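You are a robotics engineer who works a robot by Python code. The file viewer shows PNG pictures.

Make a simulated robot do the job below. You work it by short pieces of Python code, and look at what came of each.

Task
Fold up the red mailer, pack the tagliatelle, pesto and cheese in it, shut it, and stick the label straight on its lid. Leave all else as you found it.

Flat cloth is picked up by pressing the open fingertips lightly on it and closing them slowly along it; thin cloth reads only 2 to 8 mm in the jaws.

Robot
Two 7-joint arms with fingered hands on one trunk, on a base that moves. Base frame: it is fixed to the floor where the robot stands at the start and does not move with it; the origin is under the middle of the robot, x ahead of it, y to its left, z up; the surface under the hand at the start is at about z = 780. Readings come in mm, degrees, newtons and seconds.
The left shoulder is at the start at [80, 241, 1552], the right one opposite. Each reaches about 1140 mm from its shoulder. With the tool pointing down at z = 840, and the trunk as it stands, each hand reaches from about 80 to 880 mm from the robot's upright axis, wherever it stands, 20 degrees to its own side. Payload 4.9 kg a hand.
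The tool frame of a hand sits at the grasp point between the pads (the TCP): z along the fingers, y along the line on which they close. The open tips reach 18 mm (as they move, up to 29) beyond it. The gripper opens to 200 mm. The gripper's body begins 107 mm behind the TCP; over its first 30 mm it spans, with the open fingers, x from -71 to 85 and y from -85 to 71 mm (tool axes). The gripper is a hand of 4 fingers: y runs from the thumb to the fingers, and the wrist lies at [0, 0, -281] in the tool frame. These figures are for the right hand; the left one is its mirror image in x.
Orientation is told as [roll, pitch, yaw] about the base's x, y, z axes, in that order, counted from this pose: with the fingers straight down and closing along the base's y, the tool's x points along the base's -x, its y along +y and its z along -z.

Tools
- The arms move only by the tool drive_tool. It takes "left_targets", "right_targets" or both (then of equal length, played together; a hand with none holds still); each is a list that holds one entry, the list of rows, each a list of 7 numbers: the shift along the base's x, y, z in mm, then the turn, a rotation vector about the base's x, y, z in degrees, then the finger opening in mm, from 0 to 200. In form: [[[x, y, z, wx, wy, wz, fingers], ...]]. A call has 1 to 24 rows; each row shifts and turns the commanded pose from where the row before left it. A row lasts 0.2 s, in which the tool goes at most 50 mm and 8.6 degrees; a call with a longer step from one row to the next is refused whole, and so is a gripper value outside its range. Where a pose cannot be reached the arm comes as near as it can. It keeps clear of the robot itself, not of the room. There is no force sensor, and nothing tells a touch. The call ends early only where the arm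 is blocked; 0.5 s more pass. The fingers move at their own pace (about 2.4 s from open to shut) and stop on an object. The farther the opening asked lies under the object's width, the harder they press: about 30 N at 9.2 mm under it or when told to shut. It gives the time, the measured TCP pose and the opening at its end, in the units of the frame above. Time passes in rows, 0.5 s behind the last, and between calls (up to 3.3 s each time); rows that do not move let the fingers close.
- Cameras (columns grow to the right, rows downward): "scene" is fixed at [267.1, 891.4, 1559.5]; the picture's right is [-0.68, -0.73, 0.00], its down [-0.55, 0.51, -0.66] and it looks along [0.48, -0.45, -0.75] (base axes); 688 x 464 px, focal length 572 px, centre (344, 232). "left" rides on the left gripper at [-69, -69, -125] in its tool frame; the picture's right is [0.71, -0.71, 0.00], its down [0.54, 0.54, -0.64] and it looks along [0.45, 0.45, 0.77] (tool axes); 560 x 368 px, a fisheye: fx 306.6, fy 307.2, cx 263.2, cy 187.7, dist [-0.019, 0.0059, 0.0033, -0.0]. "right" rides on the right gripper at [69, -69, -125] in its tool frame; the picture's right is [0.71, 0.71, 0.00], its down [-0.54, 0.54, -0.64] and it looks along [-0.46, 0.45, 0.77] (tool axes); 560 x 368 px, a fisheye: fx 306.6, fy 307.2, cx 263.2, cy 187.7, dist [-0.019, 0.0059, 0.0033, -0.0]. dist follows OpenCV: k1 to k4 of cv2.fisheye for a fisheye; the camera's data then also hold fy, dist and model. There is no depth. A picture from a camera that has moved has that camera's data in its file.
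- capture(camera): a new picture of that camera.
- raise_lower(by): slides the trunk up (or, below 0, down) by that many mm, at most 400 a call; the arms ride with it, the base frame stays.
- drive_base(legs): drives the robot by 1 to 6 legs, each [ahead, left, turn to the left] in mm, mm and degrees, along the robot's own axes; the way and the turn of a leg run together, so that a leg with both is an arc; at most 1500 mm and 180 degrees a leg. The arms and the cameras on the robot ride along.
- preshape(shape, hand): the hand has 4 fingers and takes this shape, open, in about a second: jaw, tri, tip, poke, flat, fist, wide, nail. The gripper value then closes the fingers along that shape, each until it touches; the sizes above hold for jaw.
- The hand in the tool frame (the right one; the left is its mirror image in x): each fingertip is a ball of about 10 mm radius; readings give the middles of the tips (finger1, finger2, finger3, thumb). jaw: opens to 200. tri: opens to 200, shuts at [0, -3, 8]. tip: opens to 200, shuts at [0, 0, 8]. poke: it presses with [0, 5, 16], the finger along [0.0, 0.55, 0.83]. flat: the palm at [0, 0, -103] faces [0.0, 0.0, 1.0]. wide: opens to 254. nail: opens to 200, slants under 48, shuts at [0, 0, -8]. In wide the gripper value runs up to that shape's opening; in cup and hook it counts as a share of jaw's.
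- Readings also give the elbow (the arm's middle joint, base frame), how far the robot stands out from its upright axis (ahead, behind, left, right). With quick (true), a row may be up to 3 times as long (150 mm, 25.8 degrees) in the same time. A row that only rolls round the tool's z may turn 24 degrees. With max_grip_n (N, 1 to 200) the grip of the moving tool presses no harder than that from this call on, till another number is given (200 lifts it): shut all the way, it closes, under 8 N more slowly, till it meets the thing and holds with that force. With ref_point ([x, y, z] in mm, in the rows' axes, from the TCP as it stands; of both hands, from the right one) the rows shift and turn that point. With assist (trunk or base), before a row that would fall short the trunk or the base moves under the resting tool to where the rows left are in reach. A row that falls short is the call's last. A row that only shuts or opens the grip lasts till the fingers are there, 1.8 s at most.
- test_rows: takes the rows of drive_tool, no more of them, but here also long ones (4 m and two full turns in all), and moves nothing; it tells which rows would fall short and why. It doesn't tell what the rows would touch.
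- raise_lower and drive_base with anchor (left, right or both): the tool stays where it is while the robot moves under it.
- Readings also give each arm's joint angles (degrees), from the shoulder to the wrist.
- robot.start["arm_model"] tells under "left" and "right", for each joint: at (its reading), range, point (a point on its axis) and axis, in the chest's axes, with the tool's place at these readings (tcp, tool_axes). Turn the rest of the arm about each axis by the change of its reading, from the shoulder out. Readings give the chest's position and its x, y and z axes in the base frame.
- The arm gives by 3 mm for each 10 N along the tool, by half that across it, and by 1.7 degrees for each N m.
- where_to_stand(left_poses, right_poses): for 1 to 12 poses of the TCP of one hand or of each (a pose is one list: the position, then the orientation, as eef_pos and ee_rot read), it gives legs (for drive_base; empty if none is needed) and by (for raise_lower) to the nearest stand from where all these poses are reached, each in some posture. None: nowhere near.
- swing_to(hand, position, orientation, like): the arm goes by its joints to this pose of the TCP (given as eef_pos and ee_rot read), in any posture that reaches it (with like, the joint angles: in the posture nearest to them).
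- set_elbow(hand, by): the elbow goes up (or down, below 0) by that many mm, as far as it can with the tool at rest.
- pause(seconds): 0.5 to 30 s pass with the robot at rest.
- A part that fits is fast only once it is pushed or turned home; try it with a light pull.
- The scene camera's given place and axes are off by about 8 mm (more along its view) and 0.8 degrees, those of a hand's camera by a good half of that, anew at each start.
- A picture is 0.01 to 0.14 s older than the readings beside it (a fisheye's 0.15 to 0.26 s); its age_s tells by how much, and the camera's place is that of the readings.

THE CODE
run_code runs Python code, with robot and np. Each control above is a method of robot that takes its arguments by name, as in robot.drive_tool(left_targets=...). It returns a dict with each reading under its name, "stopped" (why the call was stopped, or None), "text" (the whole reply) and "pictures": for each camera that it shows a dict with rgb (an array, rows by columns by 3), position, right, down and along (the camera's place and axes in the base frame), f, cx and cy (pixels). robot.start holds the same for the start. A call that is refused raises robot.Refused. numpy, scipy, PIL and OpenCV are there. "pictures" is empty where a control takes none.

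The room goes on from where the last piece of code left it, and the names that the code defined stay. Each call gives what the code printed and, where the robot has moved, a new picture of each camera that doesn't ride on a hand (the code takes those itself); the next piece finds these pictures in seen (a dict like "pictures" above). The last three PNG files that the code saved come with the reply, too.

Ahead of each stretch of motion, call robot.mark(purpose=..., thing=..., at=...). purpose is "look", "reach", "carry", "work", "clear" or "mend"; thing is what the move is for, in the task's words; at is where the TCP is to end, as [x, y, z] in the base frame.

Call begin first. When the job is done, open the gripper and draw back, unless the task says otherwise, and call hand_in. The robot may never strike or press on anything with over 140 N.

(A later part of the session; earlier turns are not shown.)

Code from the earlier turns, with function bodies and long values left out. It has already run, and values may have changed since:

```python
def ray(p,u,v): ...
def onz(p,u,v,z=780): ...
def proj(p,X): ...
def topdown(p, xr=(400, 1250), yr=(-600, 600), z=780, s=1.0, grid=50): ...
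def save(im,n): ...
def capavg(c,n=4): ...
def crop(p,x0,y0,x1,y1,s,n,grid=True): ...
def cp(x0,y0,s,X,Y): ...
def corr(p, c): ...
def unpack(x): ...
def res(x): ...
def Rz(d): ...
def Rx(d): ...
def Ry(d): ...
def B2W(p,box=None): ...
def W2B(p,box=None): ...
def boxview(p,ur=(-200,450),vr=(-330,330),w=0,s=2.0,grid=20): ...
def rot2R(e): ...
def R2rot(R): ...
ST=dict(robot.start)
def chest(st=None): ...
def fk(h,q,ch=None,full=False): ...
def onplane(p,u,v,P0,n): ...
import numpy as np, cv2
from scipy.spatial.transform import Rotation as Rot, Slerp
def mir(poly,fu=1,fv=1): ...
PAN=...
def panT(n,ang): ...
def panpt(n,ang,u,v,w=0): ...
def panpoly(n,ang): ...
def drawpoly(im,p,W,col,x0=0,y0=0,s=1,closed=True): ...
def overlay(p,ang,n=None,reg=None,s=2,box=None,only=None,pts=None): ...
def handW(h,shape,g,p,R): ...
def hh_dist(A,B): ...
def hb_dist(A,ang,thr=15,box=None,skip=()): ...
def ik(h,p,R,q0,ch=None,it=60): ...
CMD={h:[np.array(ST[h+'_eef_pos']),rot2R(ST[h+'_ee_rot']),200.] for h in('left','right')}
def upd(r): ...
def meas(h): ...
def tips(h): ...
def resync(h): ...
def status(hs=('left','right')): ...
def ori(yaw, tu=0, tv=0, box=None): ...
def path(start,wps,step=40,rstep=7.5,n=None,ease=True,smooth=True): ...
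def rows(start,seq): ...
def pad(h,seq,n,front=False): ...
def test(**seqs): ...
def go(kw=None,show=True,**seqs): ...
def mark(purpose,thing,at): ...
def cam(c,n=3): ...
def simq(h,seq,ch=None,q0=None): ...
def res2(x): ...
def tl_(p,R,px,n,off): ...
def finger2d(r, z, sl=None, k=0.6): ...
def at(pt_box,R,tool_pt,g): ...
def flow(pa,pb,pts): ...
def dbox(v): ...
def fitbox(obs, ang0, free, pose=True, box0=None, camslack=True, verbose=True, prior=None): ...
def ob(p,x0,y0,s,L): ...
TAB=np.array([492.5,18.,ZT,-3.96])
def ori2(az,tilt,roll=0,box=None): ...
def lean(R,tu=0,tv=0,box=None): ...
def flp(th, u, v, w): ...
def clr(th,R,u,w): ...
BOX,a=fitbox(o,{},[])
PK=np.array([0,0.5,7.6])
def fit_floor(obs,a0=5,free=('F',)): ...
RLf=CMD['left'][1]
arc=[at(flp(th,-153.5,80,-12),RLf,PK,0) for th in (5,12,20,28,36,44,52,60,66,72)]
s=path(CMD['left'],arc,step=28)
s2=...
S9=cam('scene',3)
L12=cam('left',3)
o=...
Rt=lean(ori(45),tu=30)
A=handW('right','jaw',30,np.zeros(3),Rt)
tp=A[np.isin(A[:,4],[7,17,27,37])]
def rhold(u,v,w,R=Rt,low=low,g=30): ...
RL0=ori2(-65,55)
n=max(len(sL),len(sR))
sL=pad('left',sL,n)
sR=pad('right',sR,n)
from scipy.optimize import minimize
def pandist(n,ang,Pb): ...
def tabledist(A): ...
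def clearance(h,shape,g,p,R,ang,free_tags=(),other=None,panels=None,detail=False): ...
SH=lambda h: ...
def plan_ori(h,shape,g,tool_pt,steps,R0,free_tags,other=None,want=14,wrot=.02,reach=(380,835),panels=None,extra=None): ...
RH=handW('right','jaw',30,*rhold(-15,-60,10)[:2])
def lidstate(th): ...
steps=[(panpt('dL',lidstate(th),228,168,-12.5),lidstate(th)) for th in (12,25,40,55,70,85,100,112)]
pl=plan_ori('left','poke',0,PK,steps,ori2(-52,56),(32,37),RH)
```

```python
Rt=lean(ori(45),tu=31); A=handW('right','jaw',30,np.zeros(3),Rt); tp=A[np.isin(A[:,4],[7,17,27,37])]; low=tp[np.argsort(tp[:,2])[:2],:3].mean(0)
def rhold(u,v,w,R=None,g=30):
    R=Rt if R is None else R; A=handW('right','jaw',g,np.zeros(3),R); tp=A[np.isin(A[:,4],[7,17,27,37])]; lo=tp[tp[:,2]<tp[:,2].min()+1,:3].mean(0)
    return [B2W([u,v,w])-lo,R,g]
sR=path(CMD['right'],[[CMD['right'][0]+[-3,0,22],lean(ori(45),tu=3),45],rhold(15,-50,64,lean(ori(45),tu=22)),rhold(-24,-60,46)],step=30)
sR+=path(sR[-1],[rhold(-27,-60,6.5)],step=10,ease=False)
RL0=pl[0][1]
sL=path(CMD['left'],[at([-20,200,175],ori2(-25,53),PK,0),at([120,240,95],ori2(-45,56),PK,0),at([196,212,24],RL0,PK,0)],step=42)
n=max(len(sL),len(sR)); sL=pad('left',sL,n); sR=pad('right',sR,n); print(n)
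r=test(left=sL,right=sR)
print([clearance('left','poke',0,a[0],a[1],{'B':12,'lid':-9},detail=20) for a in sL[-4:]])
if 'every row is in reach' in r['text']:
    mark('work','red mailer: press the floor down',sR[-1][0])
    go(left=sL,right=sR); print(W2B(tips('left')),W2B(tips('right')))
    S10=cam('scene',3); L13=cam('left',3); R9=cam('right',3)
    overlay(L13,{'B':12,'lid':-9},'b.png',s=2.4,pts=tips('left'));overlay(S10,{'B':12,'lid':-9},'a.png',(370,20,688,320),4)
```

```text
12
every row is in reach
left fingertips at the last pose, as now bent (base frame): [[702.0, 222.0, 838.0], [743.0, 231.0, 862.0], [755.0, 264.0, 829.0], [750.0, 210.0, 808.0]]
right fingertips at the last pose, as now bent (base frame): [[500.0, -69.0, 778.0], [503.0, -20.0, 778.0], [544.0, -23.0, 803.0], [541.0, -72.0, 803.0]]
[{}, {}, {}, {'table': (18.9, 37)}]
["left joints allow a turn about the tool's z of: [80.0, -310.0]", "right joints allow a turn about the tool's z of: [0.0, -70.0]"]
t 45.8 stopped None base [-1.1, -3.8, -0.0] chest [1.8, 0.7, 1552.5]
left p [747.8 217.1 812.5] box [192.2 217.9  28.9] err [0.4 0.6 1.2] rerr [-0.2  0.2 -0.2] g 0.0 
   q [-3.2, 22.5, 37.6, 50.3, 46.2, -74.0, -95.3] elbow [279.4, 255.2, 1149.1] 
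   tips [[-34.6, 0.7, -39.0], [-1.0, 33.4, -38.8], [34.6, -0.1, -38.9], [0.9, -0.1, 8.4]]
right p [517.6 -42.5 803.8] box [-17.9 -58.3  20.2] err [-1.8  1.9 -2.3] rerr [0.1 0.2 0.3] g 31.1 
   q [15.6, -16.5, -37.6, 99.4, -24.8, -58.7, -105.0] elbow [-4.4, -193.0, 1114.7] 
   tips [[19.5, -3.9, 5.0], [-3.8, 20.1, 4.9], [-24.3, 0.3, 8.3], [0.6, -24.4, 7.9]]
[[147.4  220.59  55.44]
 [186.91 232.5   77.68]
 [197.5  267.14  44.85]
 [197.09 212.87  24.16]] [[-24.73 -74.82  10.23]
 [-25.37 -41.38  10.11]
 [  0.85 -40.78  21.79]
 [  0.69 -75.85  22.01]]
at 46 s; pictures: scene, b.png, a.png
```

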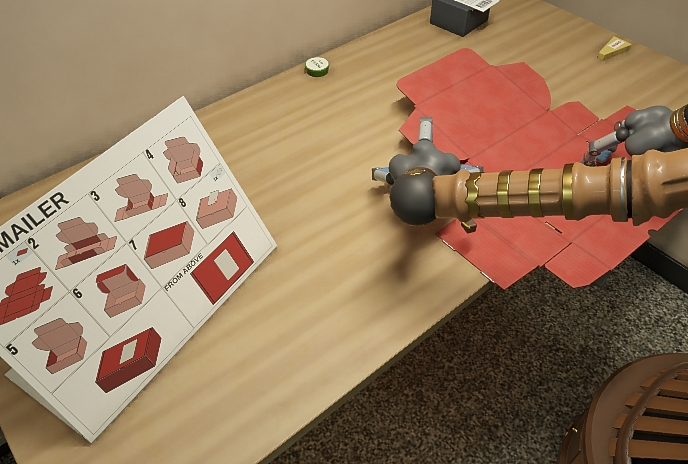

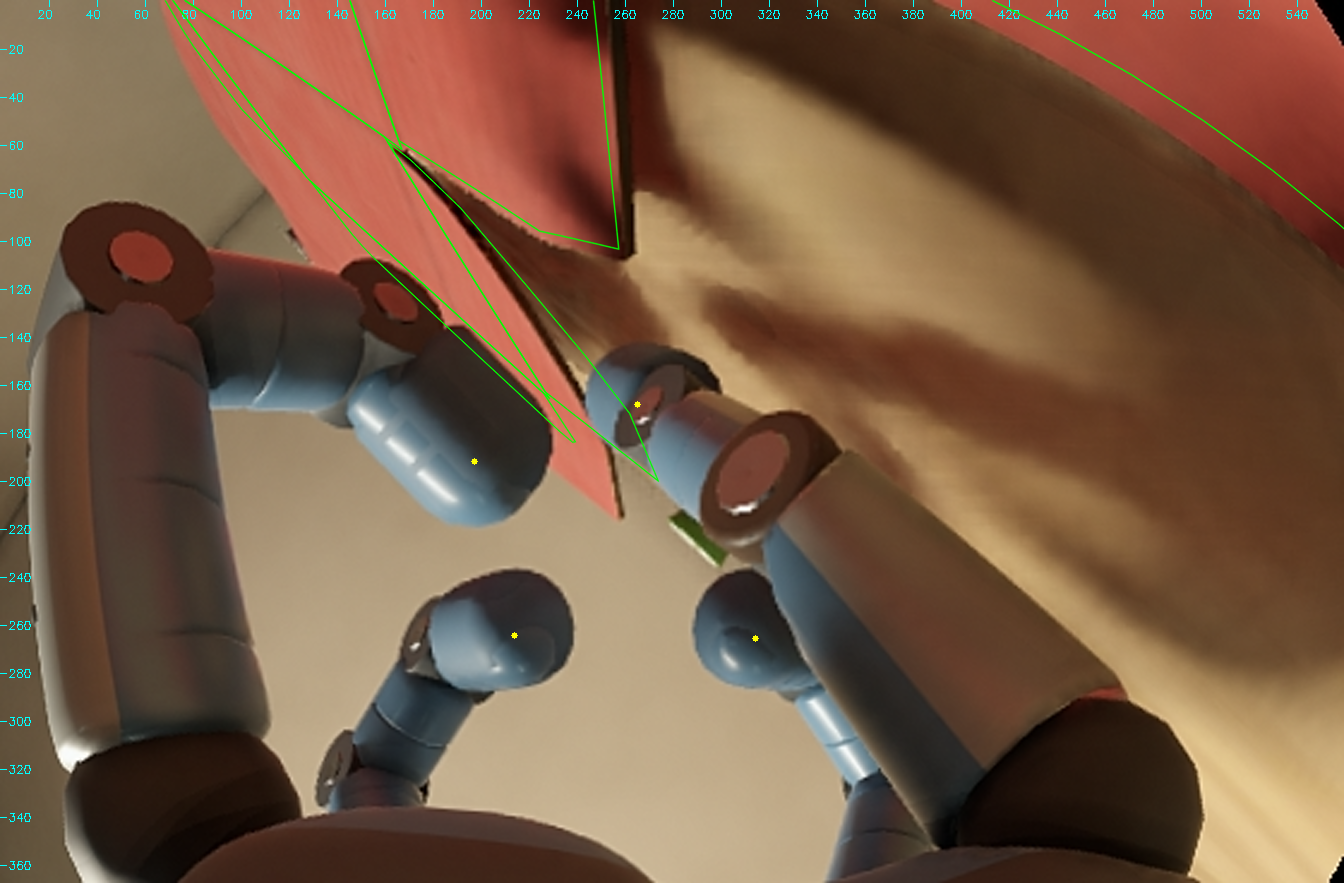

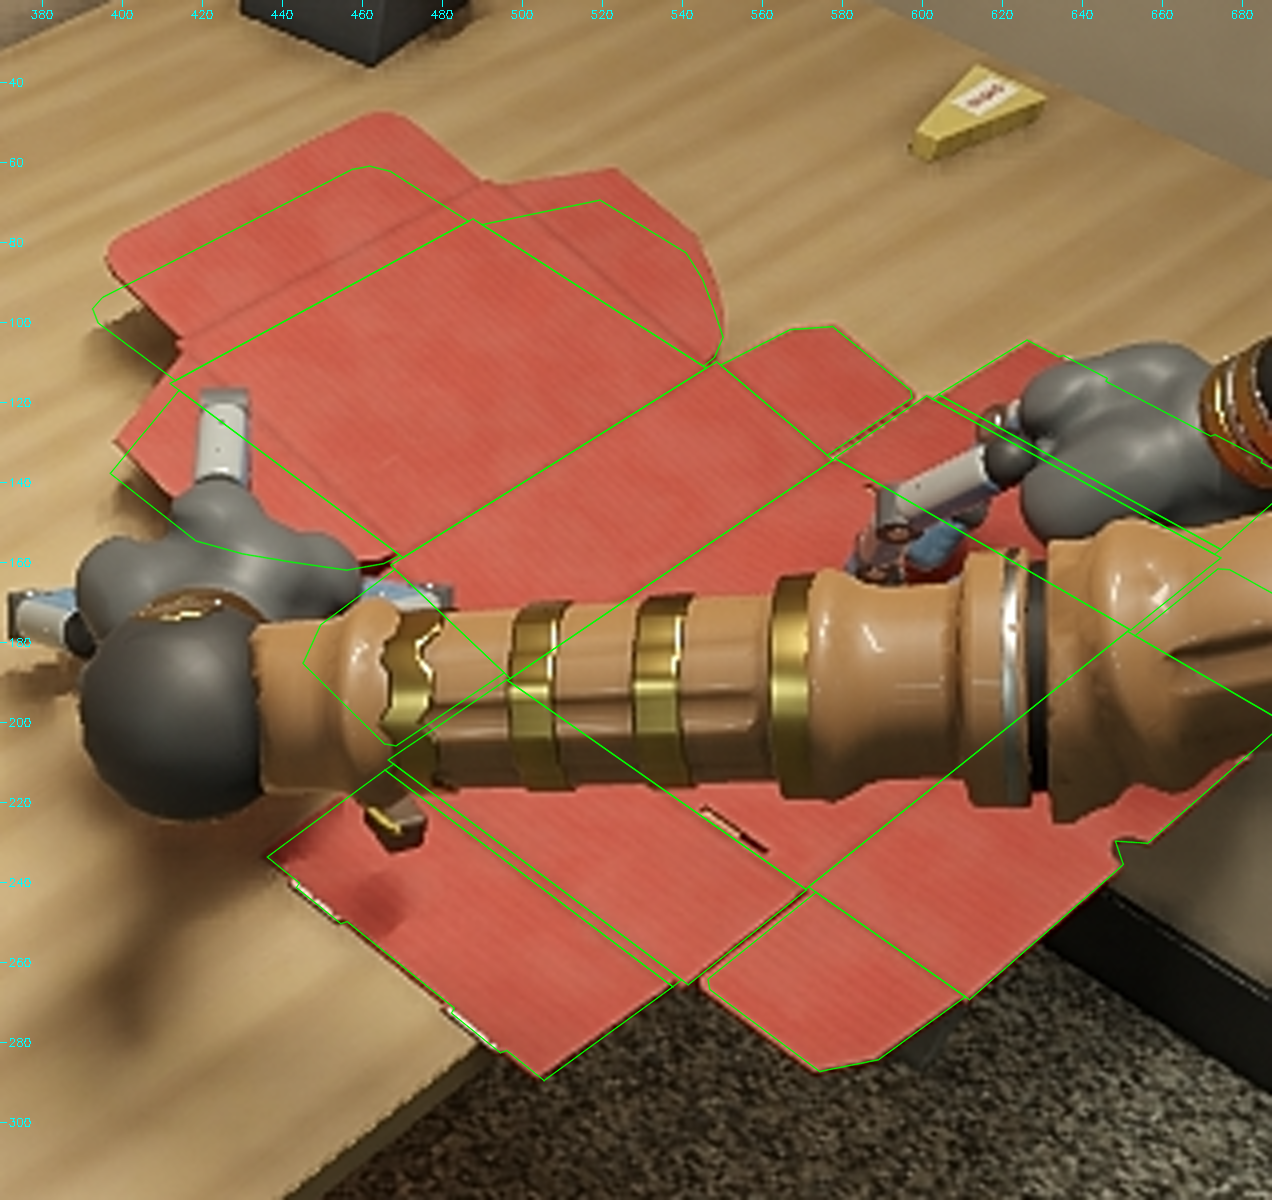

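```python
resync('left')
RH=handW('right','jaw',30,*meas('right'))
def lidstate(th): return {'B':th,'lid':np.interp(th,[12,25,110],[0,2,3]),'dL':np.interp(th,[12,25,110],[0,4,3])}
DP=(226,170,-12.5)
steps=[(panpt('dL',lidstate(th),*DP),lidstate(th)) for th in (12,25,40,55,70,85,100,113)]
pl=plan_ori('left','poke',0,PK,steps,CMD['left'][1],(32,37),RH)
print(clearance('right','jaw',30,*meas('right'),lidstate(113),(7,17),detail=30))
pt0=steps[0][0]-[0,0,3.5]
s0=path(CMD['left'],[at([205,200,13],pl[0][1],PK,0),at(pt0,pl[0][1],PK,0)],step=15)
s1=path(s0[-1],pl[1:],step=18,rstep=6)
print(len(s0),len(s1)); r=test(left=s0+s1)
```

```text
[226. 170.  17.] z [ 0.55 -0.67 -0.49] y [ 0.41 -0.29  0.86] reach 838 {'eBL': (15.8, 1), 'dL': (1.9, 31), 'iL': (13.8, 51), 'table': (10.4, 31)}
[216. 171.  53.] z [ 0.6  -0.74 -0.31] y [ 0.25 -0.19  0.95] reach 839 {'dL': (3.3, 31), 'iL': (13.4, 51), 'table': (15.7, 51)}
[198. 171.  85.] z [ 0.58 -0.8  -0.18] y [ 0.03 -0.21  0.98] reach 839 {'dL': (3.4, 31), 'iL': (13.8, 51), 'table': (16.1, 51)}
[172. 171. 111.] z [ 0.47 -0.87 -0.13] y [-0.34 -0.31  0.89] reach 841 {'dL': (4.5, 31), 'iL': (13.8, 51), 'table': (16.1, 51)}
[141. 171. 130.] z [ 0.09 -0.93 -0.35] y [-0.62 -0.33  0.71] reach 840 {'dL': (7.4, 31)}
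[105. 171. 139.] z [ 0.06 -0.96 -0.26] y [-0.87 -0.18  0.46] reach 836 {'dL': (10.7, 31)}
[ 68. 171. 139.] z [ 0.06 -0.99 -0.14] y [-0.97 -0.09  0.22] reach 835 {'dL': (11.9, 17)}
[ 37. 171. 132.] z [ 0.07 -0.99 -0.08] y [-0.99 -0.07  0.07] reach 835 {'dL': (11.8, 17)}
{'floor': (-2.6, 2), 'F': (22.3, 11), 'lid': (24.8, 50), 'table': (-0.3, 2)}
5 24
left hand would fall short: row 20, 21, 22, 23, 24 (row 20: joint 7 at its end (1 is at the shoulder); short by 10.0 mm and 5.0 degrees; another posture of the arm reaches the last pose; with assist the robot looks for a place from which the rows are in reach)
left fingertips at the last pose, as now bent (base frame): [[587.0, 229.0, 885.0], [556.0, 226.0, 921.0], [592.0, 224.0, 952.0], [589.0, 179.0, 915.0]]
at 46 s; pictures: scene
```

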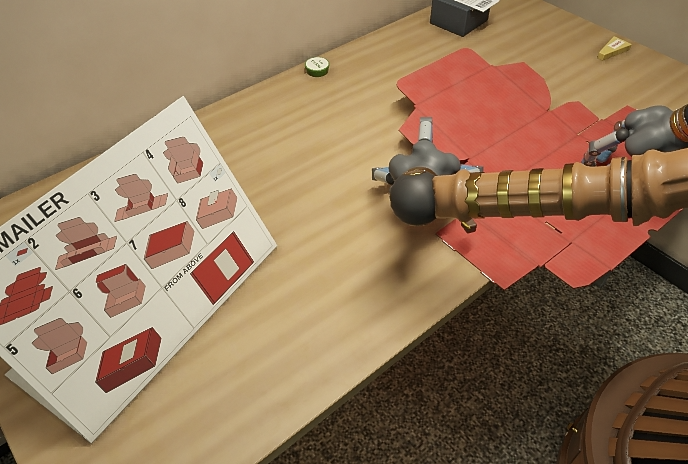

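```python
def slerp(Ra,Rb,t): return Slerp([0,1],Rot.from_matrix([Ra,Rb]))(float(np.clip(t,0,1))).as_matrix()
def lidarc(Re,ths,R0,t0=15,t1=95,DPe=(238,178,-12.5)):
    o=[]
    for th in ths:
        f=np.clip((th-t0)/(t1-t0),0,1); dp=np.array(DP)+(np.array(DPe)-DP)*f
        o.append(at(panpt('dL',lidstate(th),*dp),slerp(R0,Re,f),PK,0))
    return o
ths=(12,25,40,55,70,85,100,113); R0=ori2(-51,60)
for az,tl,ro in [(-80,78,20),(-80,78,40),(-85,75,50),(-80,82,-20),(-75,80,45),(-85,80,30)]:
    Re=ori2(az,tl,ro); o=lidarc(Re,ths,R0)
    print(az,tl,ro,(Re[:,1]@Rz(BOX[3])).round(2),[round(np.linalg.norm(a[0]-281*a[1][:,2]-SH('left'))) for a in o])
    print('  ',[min(clearance('left','poke',0,a[0],a[1],lidstate(th),(31,32,37),RH,detail=99).items(),key=lambda k:k[1][0]) for a,th in zip(o,ths)])
    print('  ',simq('left',o)[-1])
```

```text
-80 78 20 [ 0.37 -0.13  0.92] [837, 822, 815, 807, 801, 798, 793, 778]
   [('iL', (6.9, 51)), ('dL', (16.4, 27)), ('dL', (16.9, 17)), ('dL', (7.1, 12)), ('dL', (-7.5, 11)), ('dL', (11.0, 12)), ('dL', (15.4, 7)), ('dL', (10.9, 7))]
   [  -1.6    15.53   38.6    62.59   59.79 -112.67  -91.87    0.01]
-80 78 40 [ 0.66 -0.05  0.75] [837, 822, 814, 806, 800, 798, 792, 778]
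   [('iL', (6.9, 51)), ('dL', (16.7, 27)), ('dL', (14.6, 17)), ('dL', (-1.2, 11)), ('dL', (4.8, 12)), ('dL', (15.0, 7)), ('dL', (9.6, 7)), ('dL', (2.7, 2))]
   [  -3.16   15.85   41.03   62.64   58.77 -113.18  -72.17    0.01]
-85 75 50 [ 0.78 -0.1   0.62] [837, 821, 814, 807, 803, 803, 798, 782]
   [('iL', (6.9, 51)), ('dL', (16.6, 27)), ('dL', (13.0, 17)), ('dL', (-7.2, 11)), ('dL', (7.5, 17)), ('dL', (10.4, 7)), ('dL', (4.2, 2)), ('dL', (-5.2, 1))]
   [   1.84   17.56   33.33   61.3    56.1  -114.88  -63.1     0.05]
-80 82 -20 [-0.31 -0.19  0.93] [837, 824, 819, 815, 812, 812, 808, 794]
   [('iL', (6.9, 51)), ('dL', (15.9, 27)), ('dL', (17.6, 27)), ('dL', (15.3, 17)), ('dL', (9.6, 17)), ('dL', (3.6, 11)), ('dL', (-0.7, 11)), ('dL', (7.6, 11))]
   [   2.57   16.6    35.     57.63   62.47 -113.   -133.82    0.01]
-75 80 45 [0.71 0.06 0.7 ] [837, 821, 812, 802, 794, 790, 783, 770]
   [('iL', (6.9, 51)), ('dL', (17.0, 27)), ('dL', (14.4, 17)), ('dL', (-1.4, 11)), ('dL', (7.4, 12)), ('dL', (15.0, 7)), ('dL', (8.8, 7)), ('dL', (-0.2, 1))]
   [  -6.22   12.91   43.77   65.08   63.89 -109.58  -65.23    0.01]
-85 80 30 [ 0.51 -0.11  0.85] [837, 824, 821, 818, 817, 819, 816, 802]
   [('iL', (6.9, 51)), ('dL', (16.5, 27)), ('dL', (15.1, 17)), ('dL', (2.6, 11)), ('dL', (-0.2, 11)), ('dL', (17.2, 17)), ('dL', (13.9, 7)), ('dL', (10.3, 2))]
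   [   7.25   18.9    28.03   54.93   60.09 -114.85  -85.22    0.1 ]
at 46 s; pictures: none, as the robot has not moved
```

```python
for az,tl,ro in [(-80,82,-45),(-76,82,-45),(-76,86,-45),(-72,84,-50),(-78,86,-35)]:
    Re=ori2(az,tl,ro); o=lidarc(Re,ths,R0,t0=12,t1=100)
    print(az,tl,ro,[round(np.linalg.norm(a[0]-281*a[1][:,2]-SH('left'))) for a in o])
    print('  ',[min(clearance('left','poke',0,a[0],a[1],lidstate(th),(31,32,37),RH,detail=99).items(),key=lambda k:k[1][0]) for a,th in zip(o,ths)])
    print('  ',simq('left',o)[-1])
    s0=path(CMD['left'],[at([205,200,13],R0,PK,0),at(pt0,R0,PK,0)],step=15); s1=path(s0[-1],o[1:],step=20,rstep=6); test(left=s0+s1)
```

```text
-80 82 -45 [837, 827, 820, 813, 808, 806, 808, 794]
   [('iL', (6.9, 51)), ('dL', (15.7, 27)), ('dL', (16.1, 27)), ('dL', (17.7, 27)), ('dL', (15.2, 17)), ('dL', (11.5, 17)), ('dL', (10.1, 12)), ('dL', (1.4, 11))]
   [   3.88   16.36   32.89   57.62   63.39 -112.57 -158.57    0.01]
every row is in reach
left fingertips at the last pose, as now bent (base frame): [[555.0, 235.0, 908.0], [556.0, 229.0, 956.0], [604.0, 234.0, 956.0], [584.0, 188.0, 926.0]]
-76 82 -45 [837, 825, 815, 805, 798, 793, 794, 781]
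   [('iL', (6.9, 51)), ('dL', (15.7, 27)), ('dL', (16.1, 27)), ('dL', (17.4, 27)), ('dL', (15.9, 17)), ('dL', (11.9, 17)), ('dL', (9.7, 17)), ('dL', (0.7, 11))]
   [   1.27   13.4    34.81   61.69   66.68 -109.46 -156.25    0.01]
every row is in reach
left fingertips at the last pose, as now bent (base frame): [[552.0, 233.0, 908.0], [553.0, 227.0, 956.0], [601.0, 235.0, 956.0], [584.0, 188.0, 926.0]]
-76 86 -45 [837, 826, 818, 811, 806, 805, 809, 797]
   [('iL', (6.9, 51)), ('dL', (15.9, 27)), ('dL', (16.5, 27)), ('dL', (18.2, 27)), ('dL', (16.6, 17)), ('dL', (13.2, 17)), ('dL', (11.8, 17)), ('dL', (3.8, 11))]
   [   2.62   15.05   35.48   56.63   67.64 -110.88 -158.91    0.01]
every row is in reach
left fingertips at the last pose, as now bent (base frame): [[552.0, 232.0, 905.0], [553.0, 229.0, 953.0], [600.0, 237.0, 953.0], [584.0, 188.0, 926.0]]
-72 84 -50 [837, 823, 811, 800, 791, 787, 789, 776]
   [('iL', (6.9, 51)), ('dL', (15.8, 27)), ('dL', (16.0, 27)), ('dL', (16.9, 27)), ('dL', (18.1, 17)), ('dL', (14.4, 17)), ('dL', (11.8, 17)), ('dL', (5.3, 12))]
   [  -0.75   11.11   36.59   63.14   70.87 -106.49 -160.45    0.01]
every row is in reach
left fingertips at the last pose, as now bent (base frame): [[551.0, 231.0, 905.0], [548.0, 225.0, 952.0], [595.0, 236.0, 957.0], [584.0, 188.0, 926.0]]
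-78 86 -35 [837, 827, 821, 815, 811, 811, 816, 803]
   [('iL', (6.9, 51)), ('dL', (16.0, 27)), ('dL', (17.2, 27)), ('dL', (18.5, 17)), ('dL', (14.0, 17)), ('dL', (10.7, 17)), ('dL', (8.2, 11)), ('dL', (0.2, 11))]
   [   3.58   16.69   35.27   54.45   65.46 -112.57 -150.14    0.02]
every row is in reach
left fingertips at the last pose, as now bent (base frame): [[550.0, 232.0, 909.0], [559.0, 230.0, 957.0], [606.0, 237.0, 948.0], [584.0, 188.0, 926.0]]
at 46 s; pictures: scene
```

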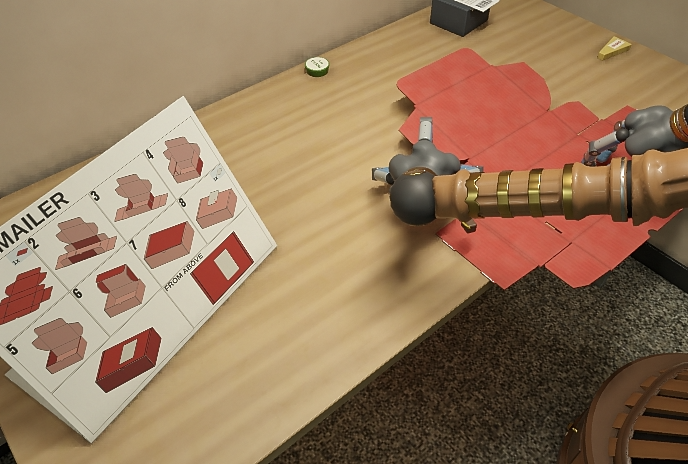

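```python
Re=ori2(-74,86,-50); o=lidarc(Re,ths,R0,t0=12,t1=100)
s0=path(CMD['left'],[at([205,200,13],R0,PK,0),at(pt0,R0,PK,0)],step=15); s1=path(s0[-1],o[1:],step=20,rstep=6); print(len(s0),len(s1))
mark('work','red mailer: back wall',s1[-1][0])
go(left=s0,show=False); go(left=s1); print(W2B(tips('left')))
S11=cam('scene',3); L14=cam('left',3); R10=cam('right',3)
overlay(L14,lidstate(113),'b.png',s=2.4,pts=tips('left'));overlay(S11,lidstate(113),'a.png',(370,0,688,320),4)
```

```text
5 15
["left joints allow a turn about the tool's z of: [60.0, -290.0]"]
["left joints allow a turn about the tool's z of: [10.0, -330.0]"]
t 50.8 stopped None base [-1.0, -3.8, -0.0] chest [1.6, 0.9, 1552.5]
left p [583.  195.6 925.4] box [ 29.5 184.1 141.8] err [-0.8 -1.9 -1. ] rerr [-0.3 -0.   0.1] g 0.0 
   q [1.8, 12.3, 34.4, 60.0, 71.5, -108.7, -162.2] elbow [208.4, 269.1, 1119.9] 
   tips [[-34.6, 0.7, -39.0], [-1.0, 33.4, -38.8], [34.6, -0.1, -38.9], [0.9, 2.3, 6.5]]
right p [521.5 -43.  809.5] box [-14.  -58.5  25.9] err [2.1 1.4 3.4] rerr [ 0.1 -0.3  0.4] g 30.8 
   q [15.6, -16.4, -37.5, 99.9, -24.7, -58.8, -105.3] elbow [-3.5, -192.0, 1112.0] 
   tips [[23.8, 0.5, 7.6], [0.6, 24.9, 8.1], [-24.3, 0.3, 8.3], [0.6, -24.4, 7.9]]
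[[ -3.67 216.77 118.32]
 [ -6.06 212.76 164.98]
 [ 40.67 225.93 170.66]
 [ 30.17 177.38 143.55]]
at 51 s; pictures: scene, b.png, a.png
```

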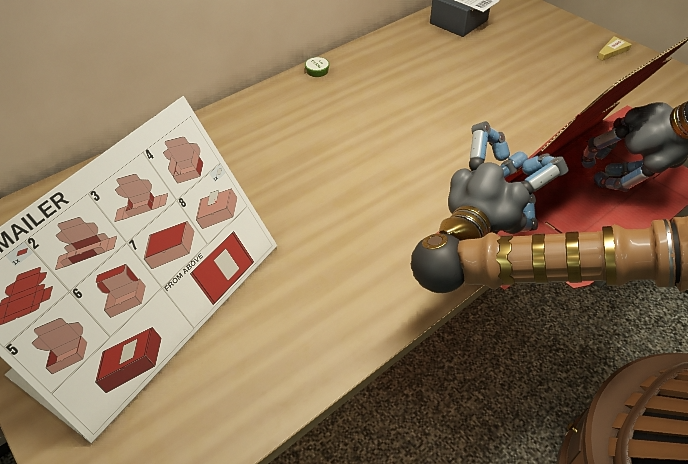

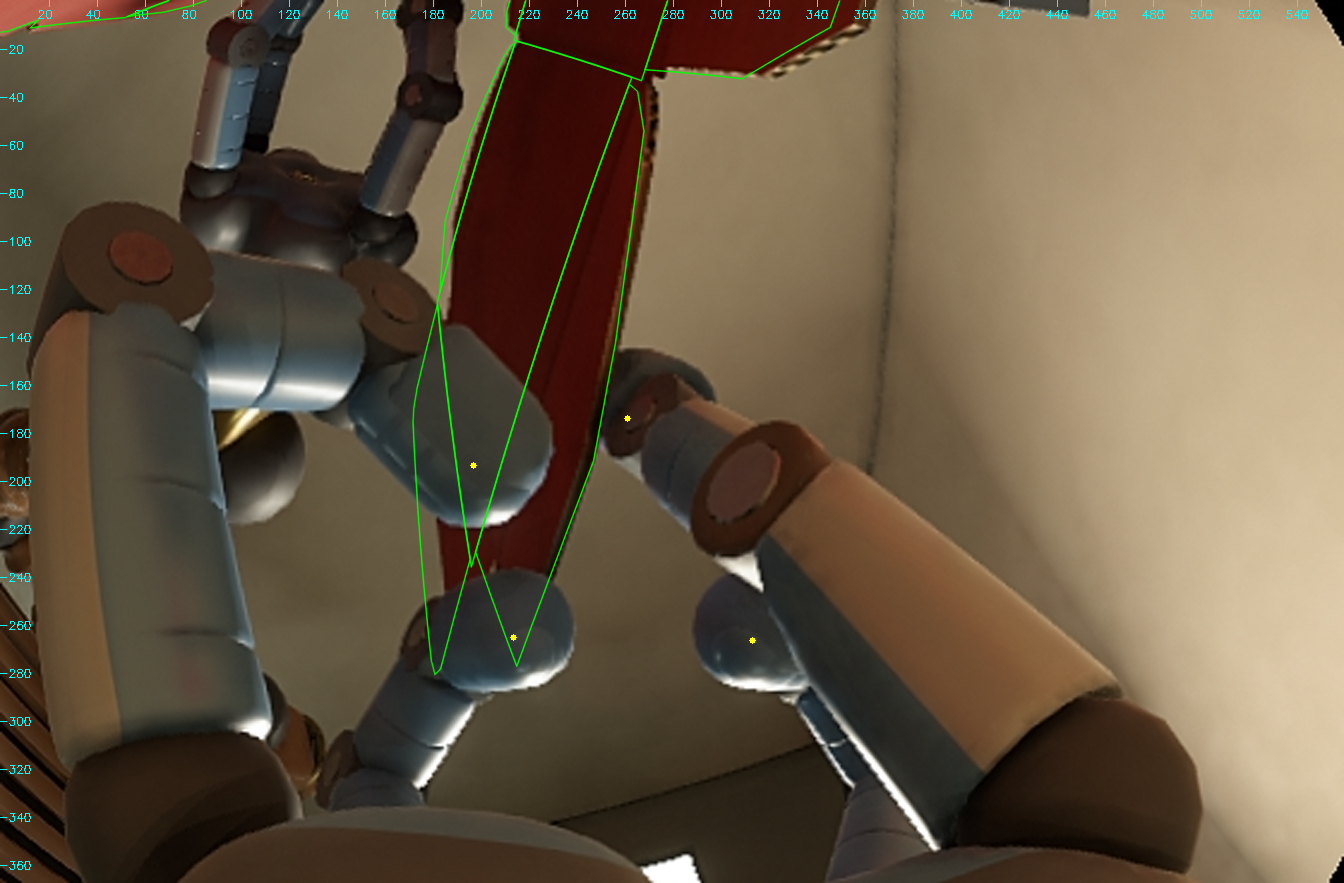

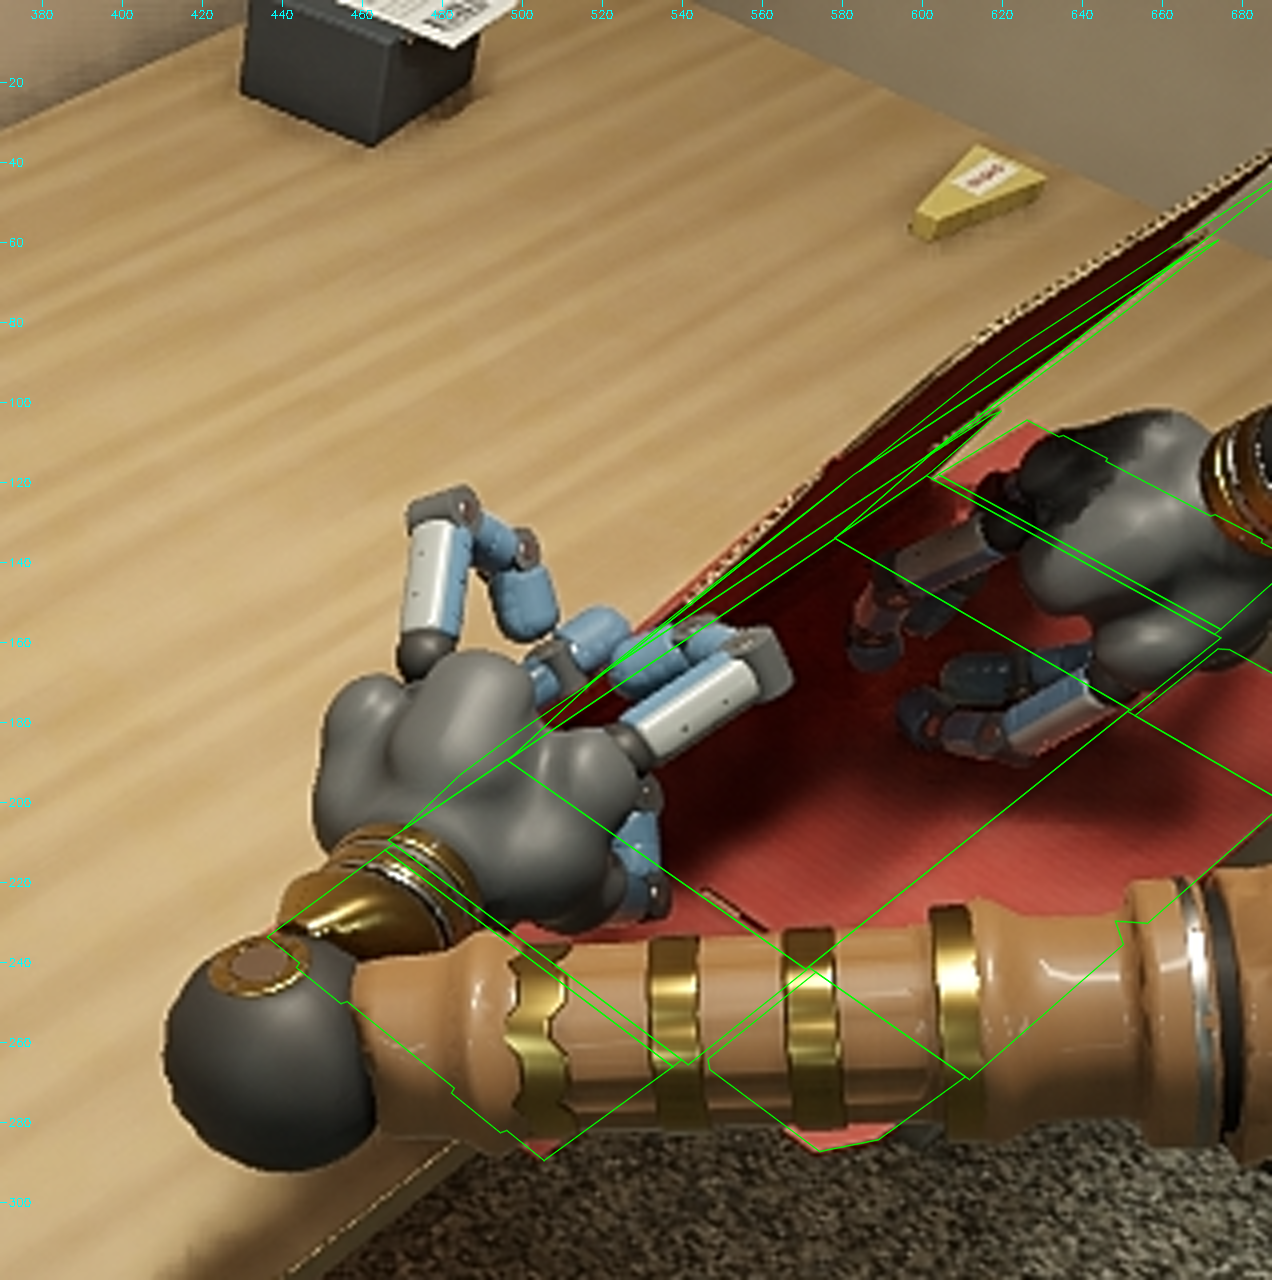

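```python
o=lidarc(Re,(105,97,88),R0,t0=12,t1=100)
for a,th in zip(o,(105,97,88)):
    a[0]=a[0]+a[1]@PK-Re@PK; a[1]=Re
    print(clearance('left','poke',0,a[0],a[1],lidstate(th),(31,32,37),detail=25),clearance('left','poke',0,a[0],a[1],lidstate(100),(),detail=25))
s=path(CMD['left'],o,step=12); print(len(s))
go(left=s)
S12=cam('scene',3); L15=cam('left',3)
overlay(L15,lidstate(88),'b.png',s=2.4,pts=tips('left'));overlay(S12,lidstate(88),'a.png',(370,0,688,320),4)
```

```text
{'dL': (11.0, 17)} {'dL': (-8.7, 32)}
{'dL': (13.7, 17)} {'dL': (6.2, 37)}
{'dL': (16.4, 17)} {'dL': (-6.4, 11)}
7
["left joints allow a turn about the tool's z of: [0.0, -340.0]"]
t 52.7 stopped None base [-1.0, -3.8, -0.0] chest [1.8, 0.9, 1552.4]
left p [645.8 188.5 934.6] box [ 92.6 181.7 151. ] err [-3.2 -3.   0.4] rerr [-0.4 -0.  -0.1] g 0.0 
   q [5.1, 21.3, 32.8, 49.2, 66.5, -106.7, -164.5] elbow [271.8, 281.6, 1147.5] 
   tips [[-34.6, 0.7, -39.0], [-1.0, 33.4, -38.8], [34.6, -0.1, -38.9], [-0.6, 0.0, 7.8]]
right p [521.3 -42.8 810. ] box [-14.2 -58.3  26.4] err [1.9 1.6 3.9] rerr [ 0.1 -0.3  0.4] g 30.5 
   q [15.6, -16.4, -37.5, 100.0, -24.8, -58.9, -105.2] elbow [-3.5, -192.0, 1112.0] 
   tips [[23.8, 0.5, 7.6], [-0.1, 24.3, 8.0], [-24.3, 0.3, 8.3], [0.6, -24.4, 7.9]]
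at 53 s; pictures: scene, b.png, a.png
```

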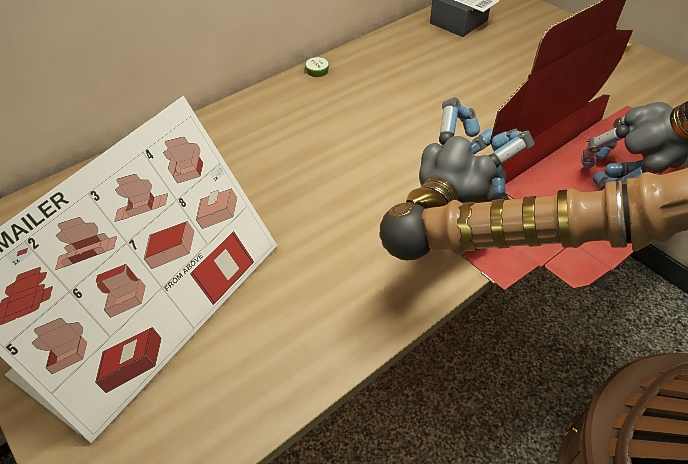

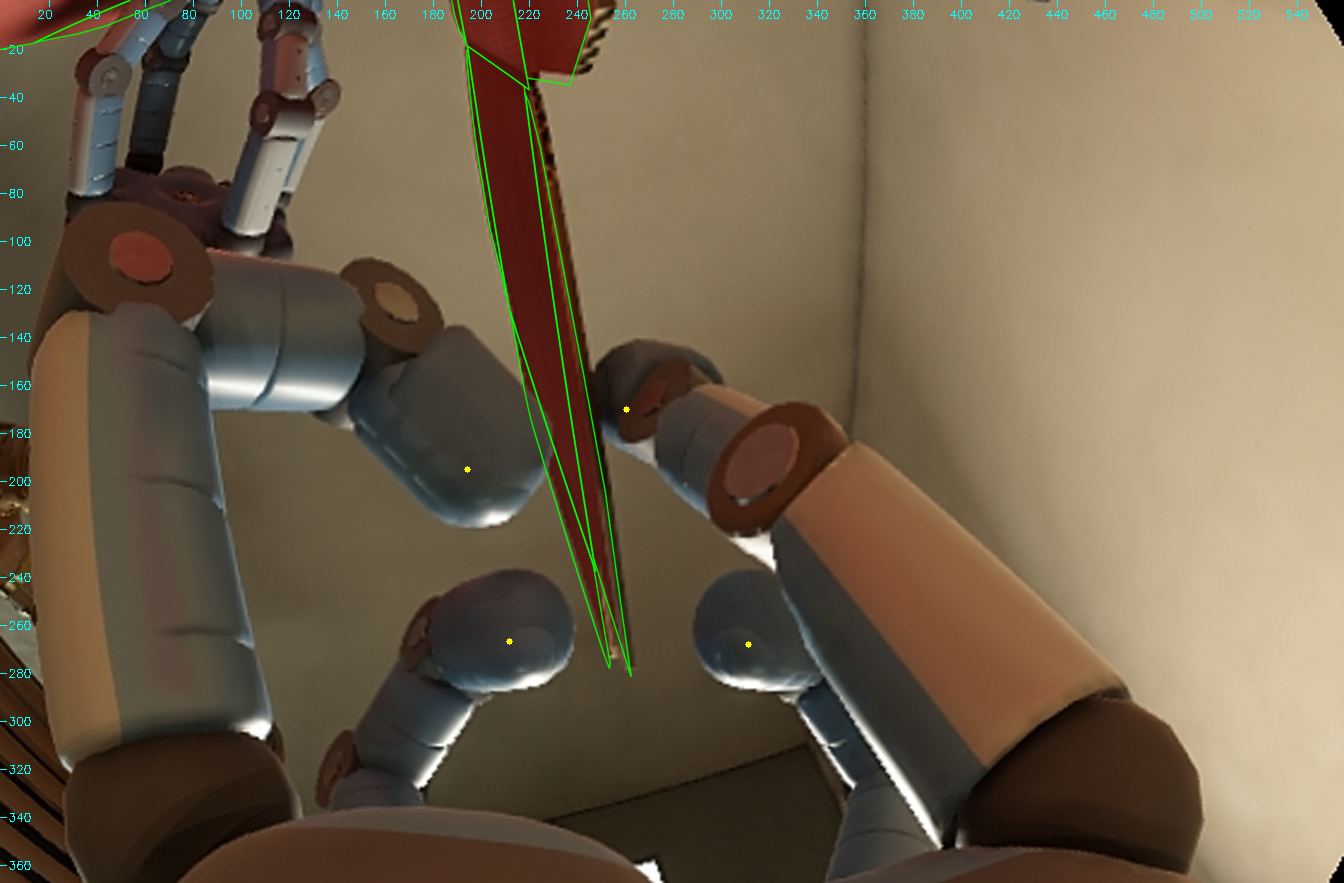

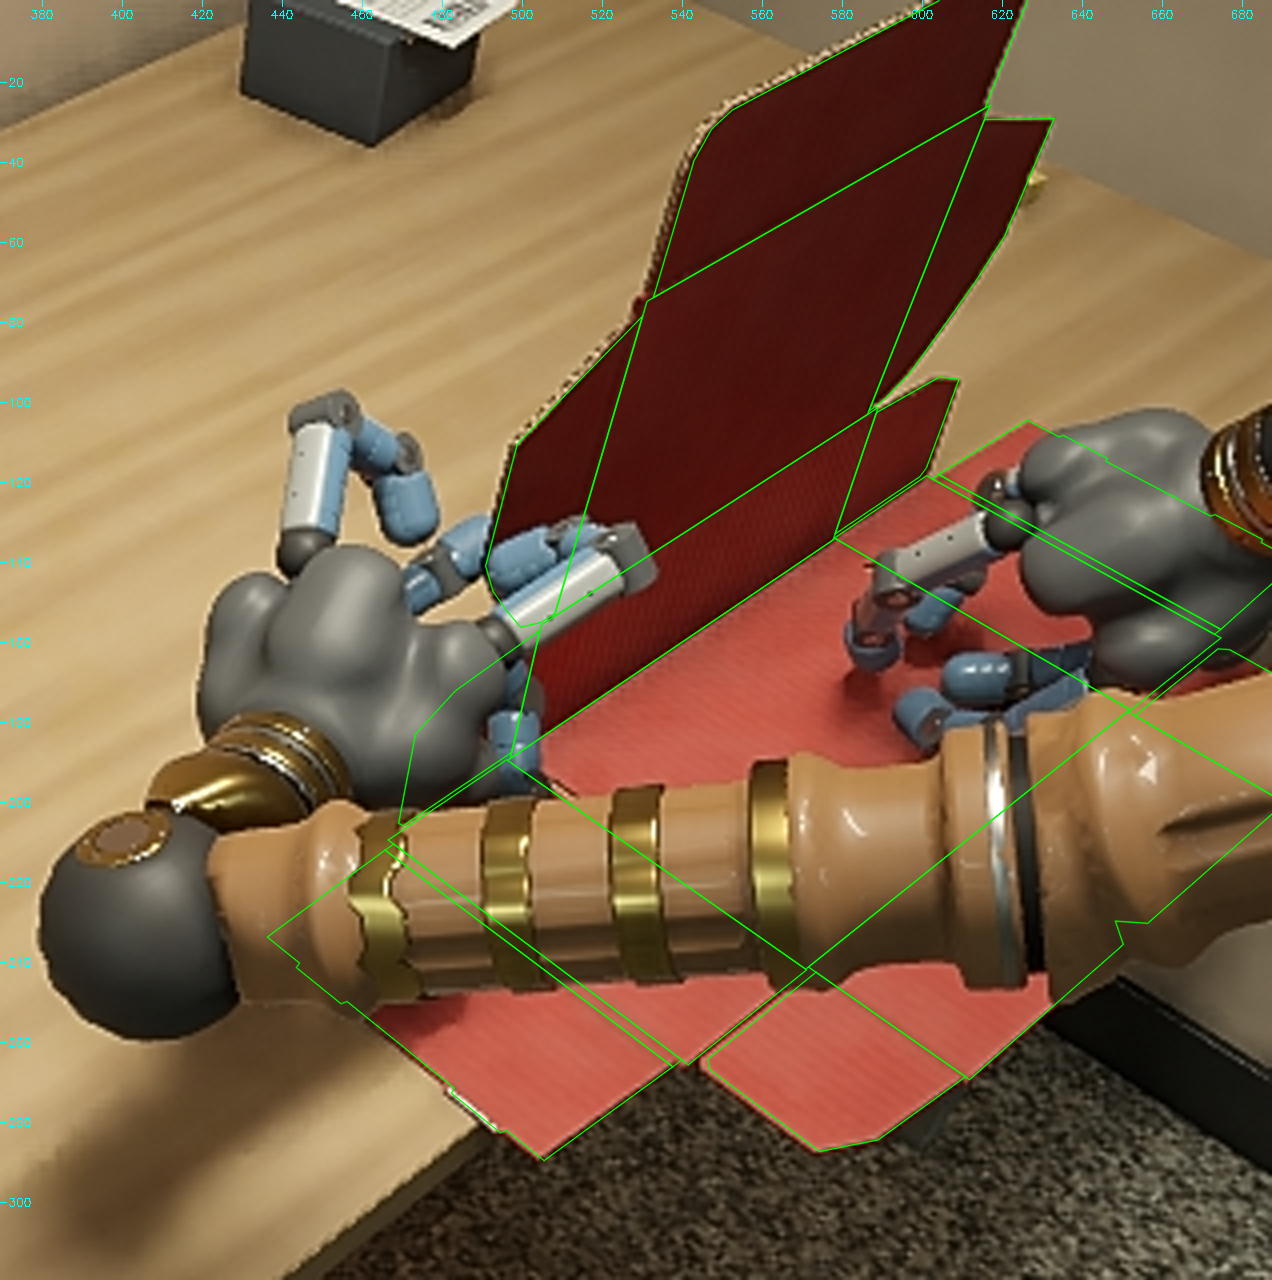

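```python
o=lidarc(Re,(80,72),R0,t0=12,t1=100)
for a,th in zip(o,(80,72)):
    a[0]=a[0]+a[1]@PK-Re@PK; a[1]=Re
    print(clearance('left','poke',0,a[0],a[1],lidstate(th),(31,32,37),detail=25),clearance('left','poke',0,a[0],a[1],lidstate(82),(),detail=25),np.linalg.norm(a[0]-281*a[1][:,2]-SH('left')))
s=path(CMD['left'],o,step=12); print(len(s)); r=test(left=s)
if 'every row is in reach' in r['text']:
    go(left=s)
    S12=cam('scene',3); L15=cam('left',3)
    overlay(L15,lidstate(72),'b.png',s=2.4,pts=tips('left'));overlay(S12,lidstate(72),'a.png',(370,0,688,320),4)
```

```text
{'dL': (18.4, 17)} {'dL': (2.9, 37)} 837.473526514615
{'eBL': (24.4, 1), 'dL': (19.1, 27)} {'eBL': (16.8, 1), 'dL': (1.4, 12)} 854.6400163948917
5
every row is in reach
left fingertips at the last pose, as now bent (base frame): [[659.0, 221.0, 900.0], [655.0, 217.0, 948.0], [702.0, 226.0, 952.0], [690.0, 178.0, 923.0]]
["left joints allow a turn about the tool's z of: [0.0, -350.0]"]
t 54.8 stopped None base [-1.0, -3.8, -0.0] chest [2.2, 1.2, 1552.4]
left p [687.7 184.9 923.3] box [134.7 181.3 139.7] err [-1.6 -2.2  0.2] rerr [-0.3 -0.  -0. ] g 0.0 
   q [10.1, 29.8, 30.5, 33.1, 61.2, -102.8, -171.5] elbow [326.7, 307.0, 1180.9] 
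   tips [[-34.6, 0.7, -39.0], [-1.0, 33.4, -38.8], [34.6, -0.1, -38.9], [-0.6, 0.0, 7.8]]
right p [520.9 -42.5 809.5] box [-14.6 -58.   25.9] err [1.5 1.9 3.4] rerr [ 0.2 -0.3  0.4] g 30.5 
   q [15.6, -16.5, -37.5, 100.1, -24.7, -58.8, -105.2] elbow [-4.3, -189.8, 1114.2] 
   tips [[25.7, -0.2, 7.8], [-1.0, 24.9, 8.0], [-24.3, 0.3, 8.3], [0.6, -24.4, 7.9]]
at 55 s; pictures: scene, b.png, a.png
```

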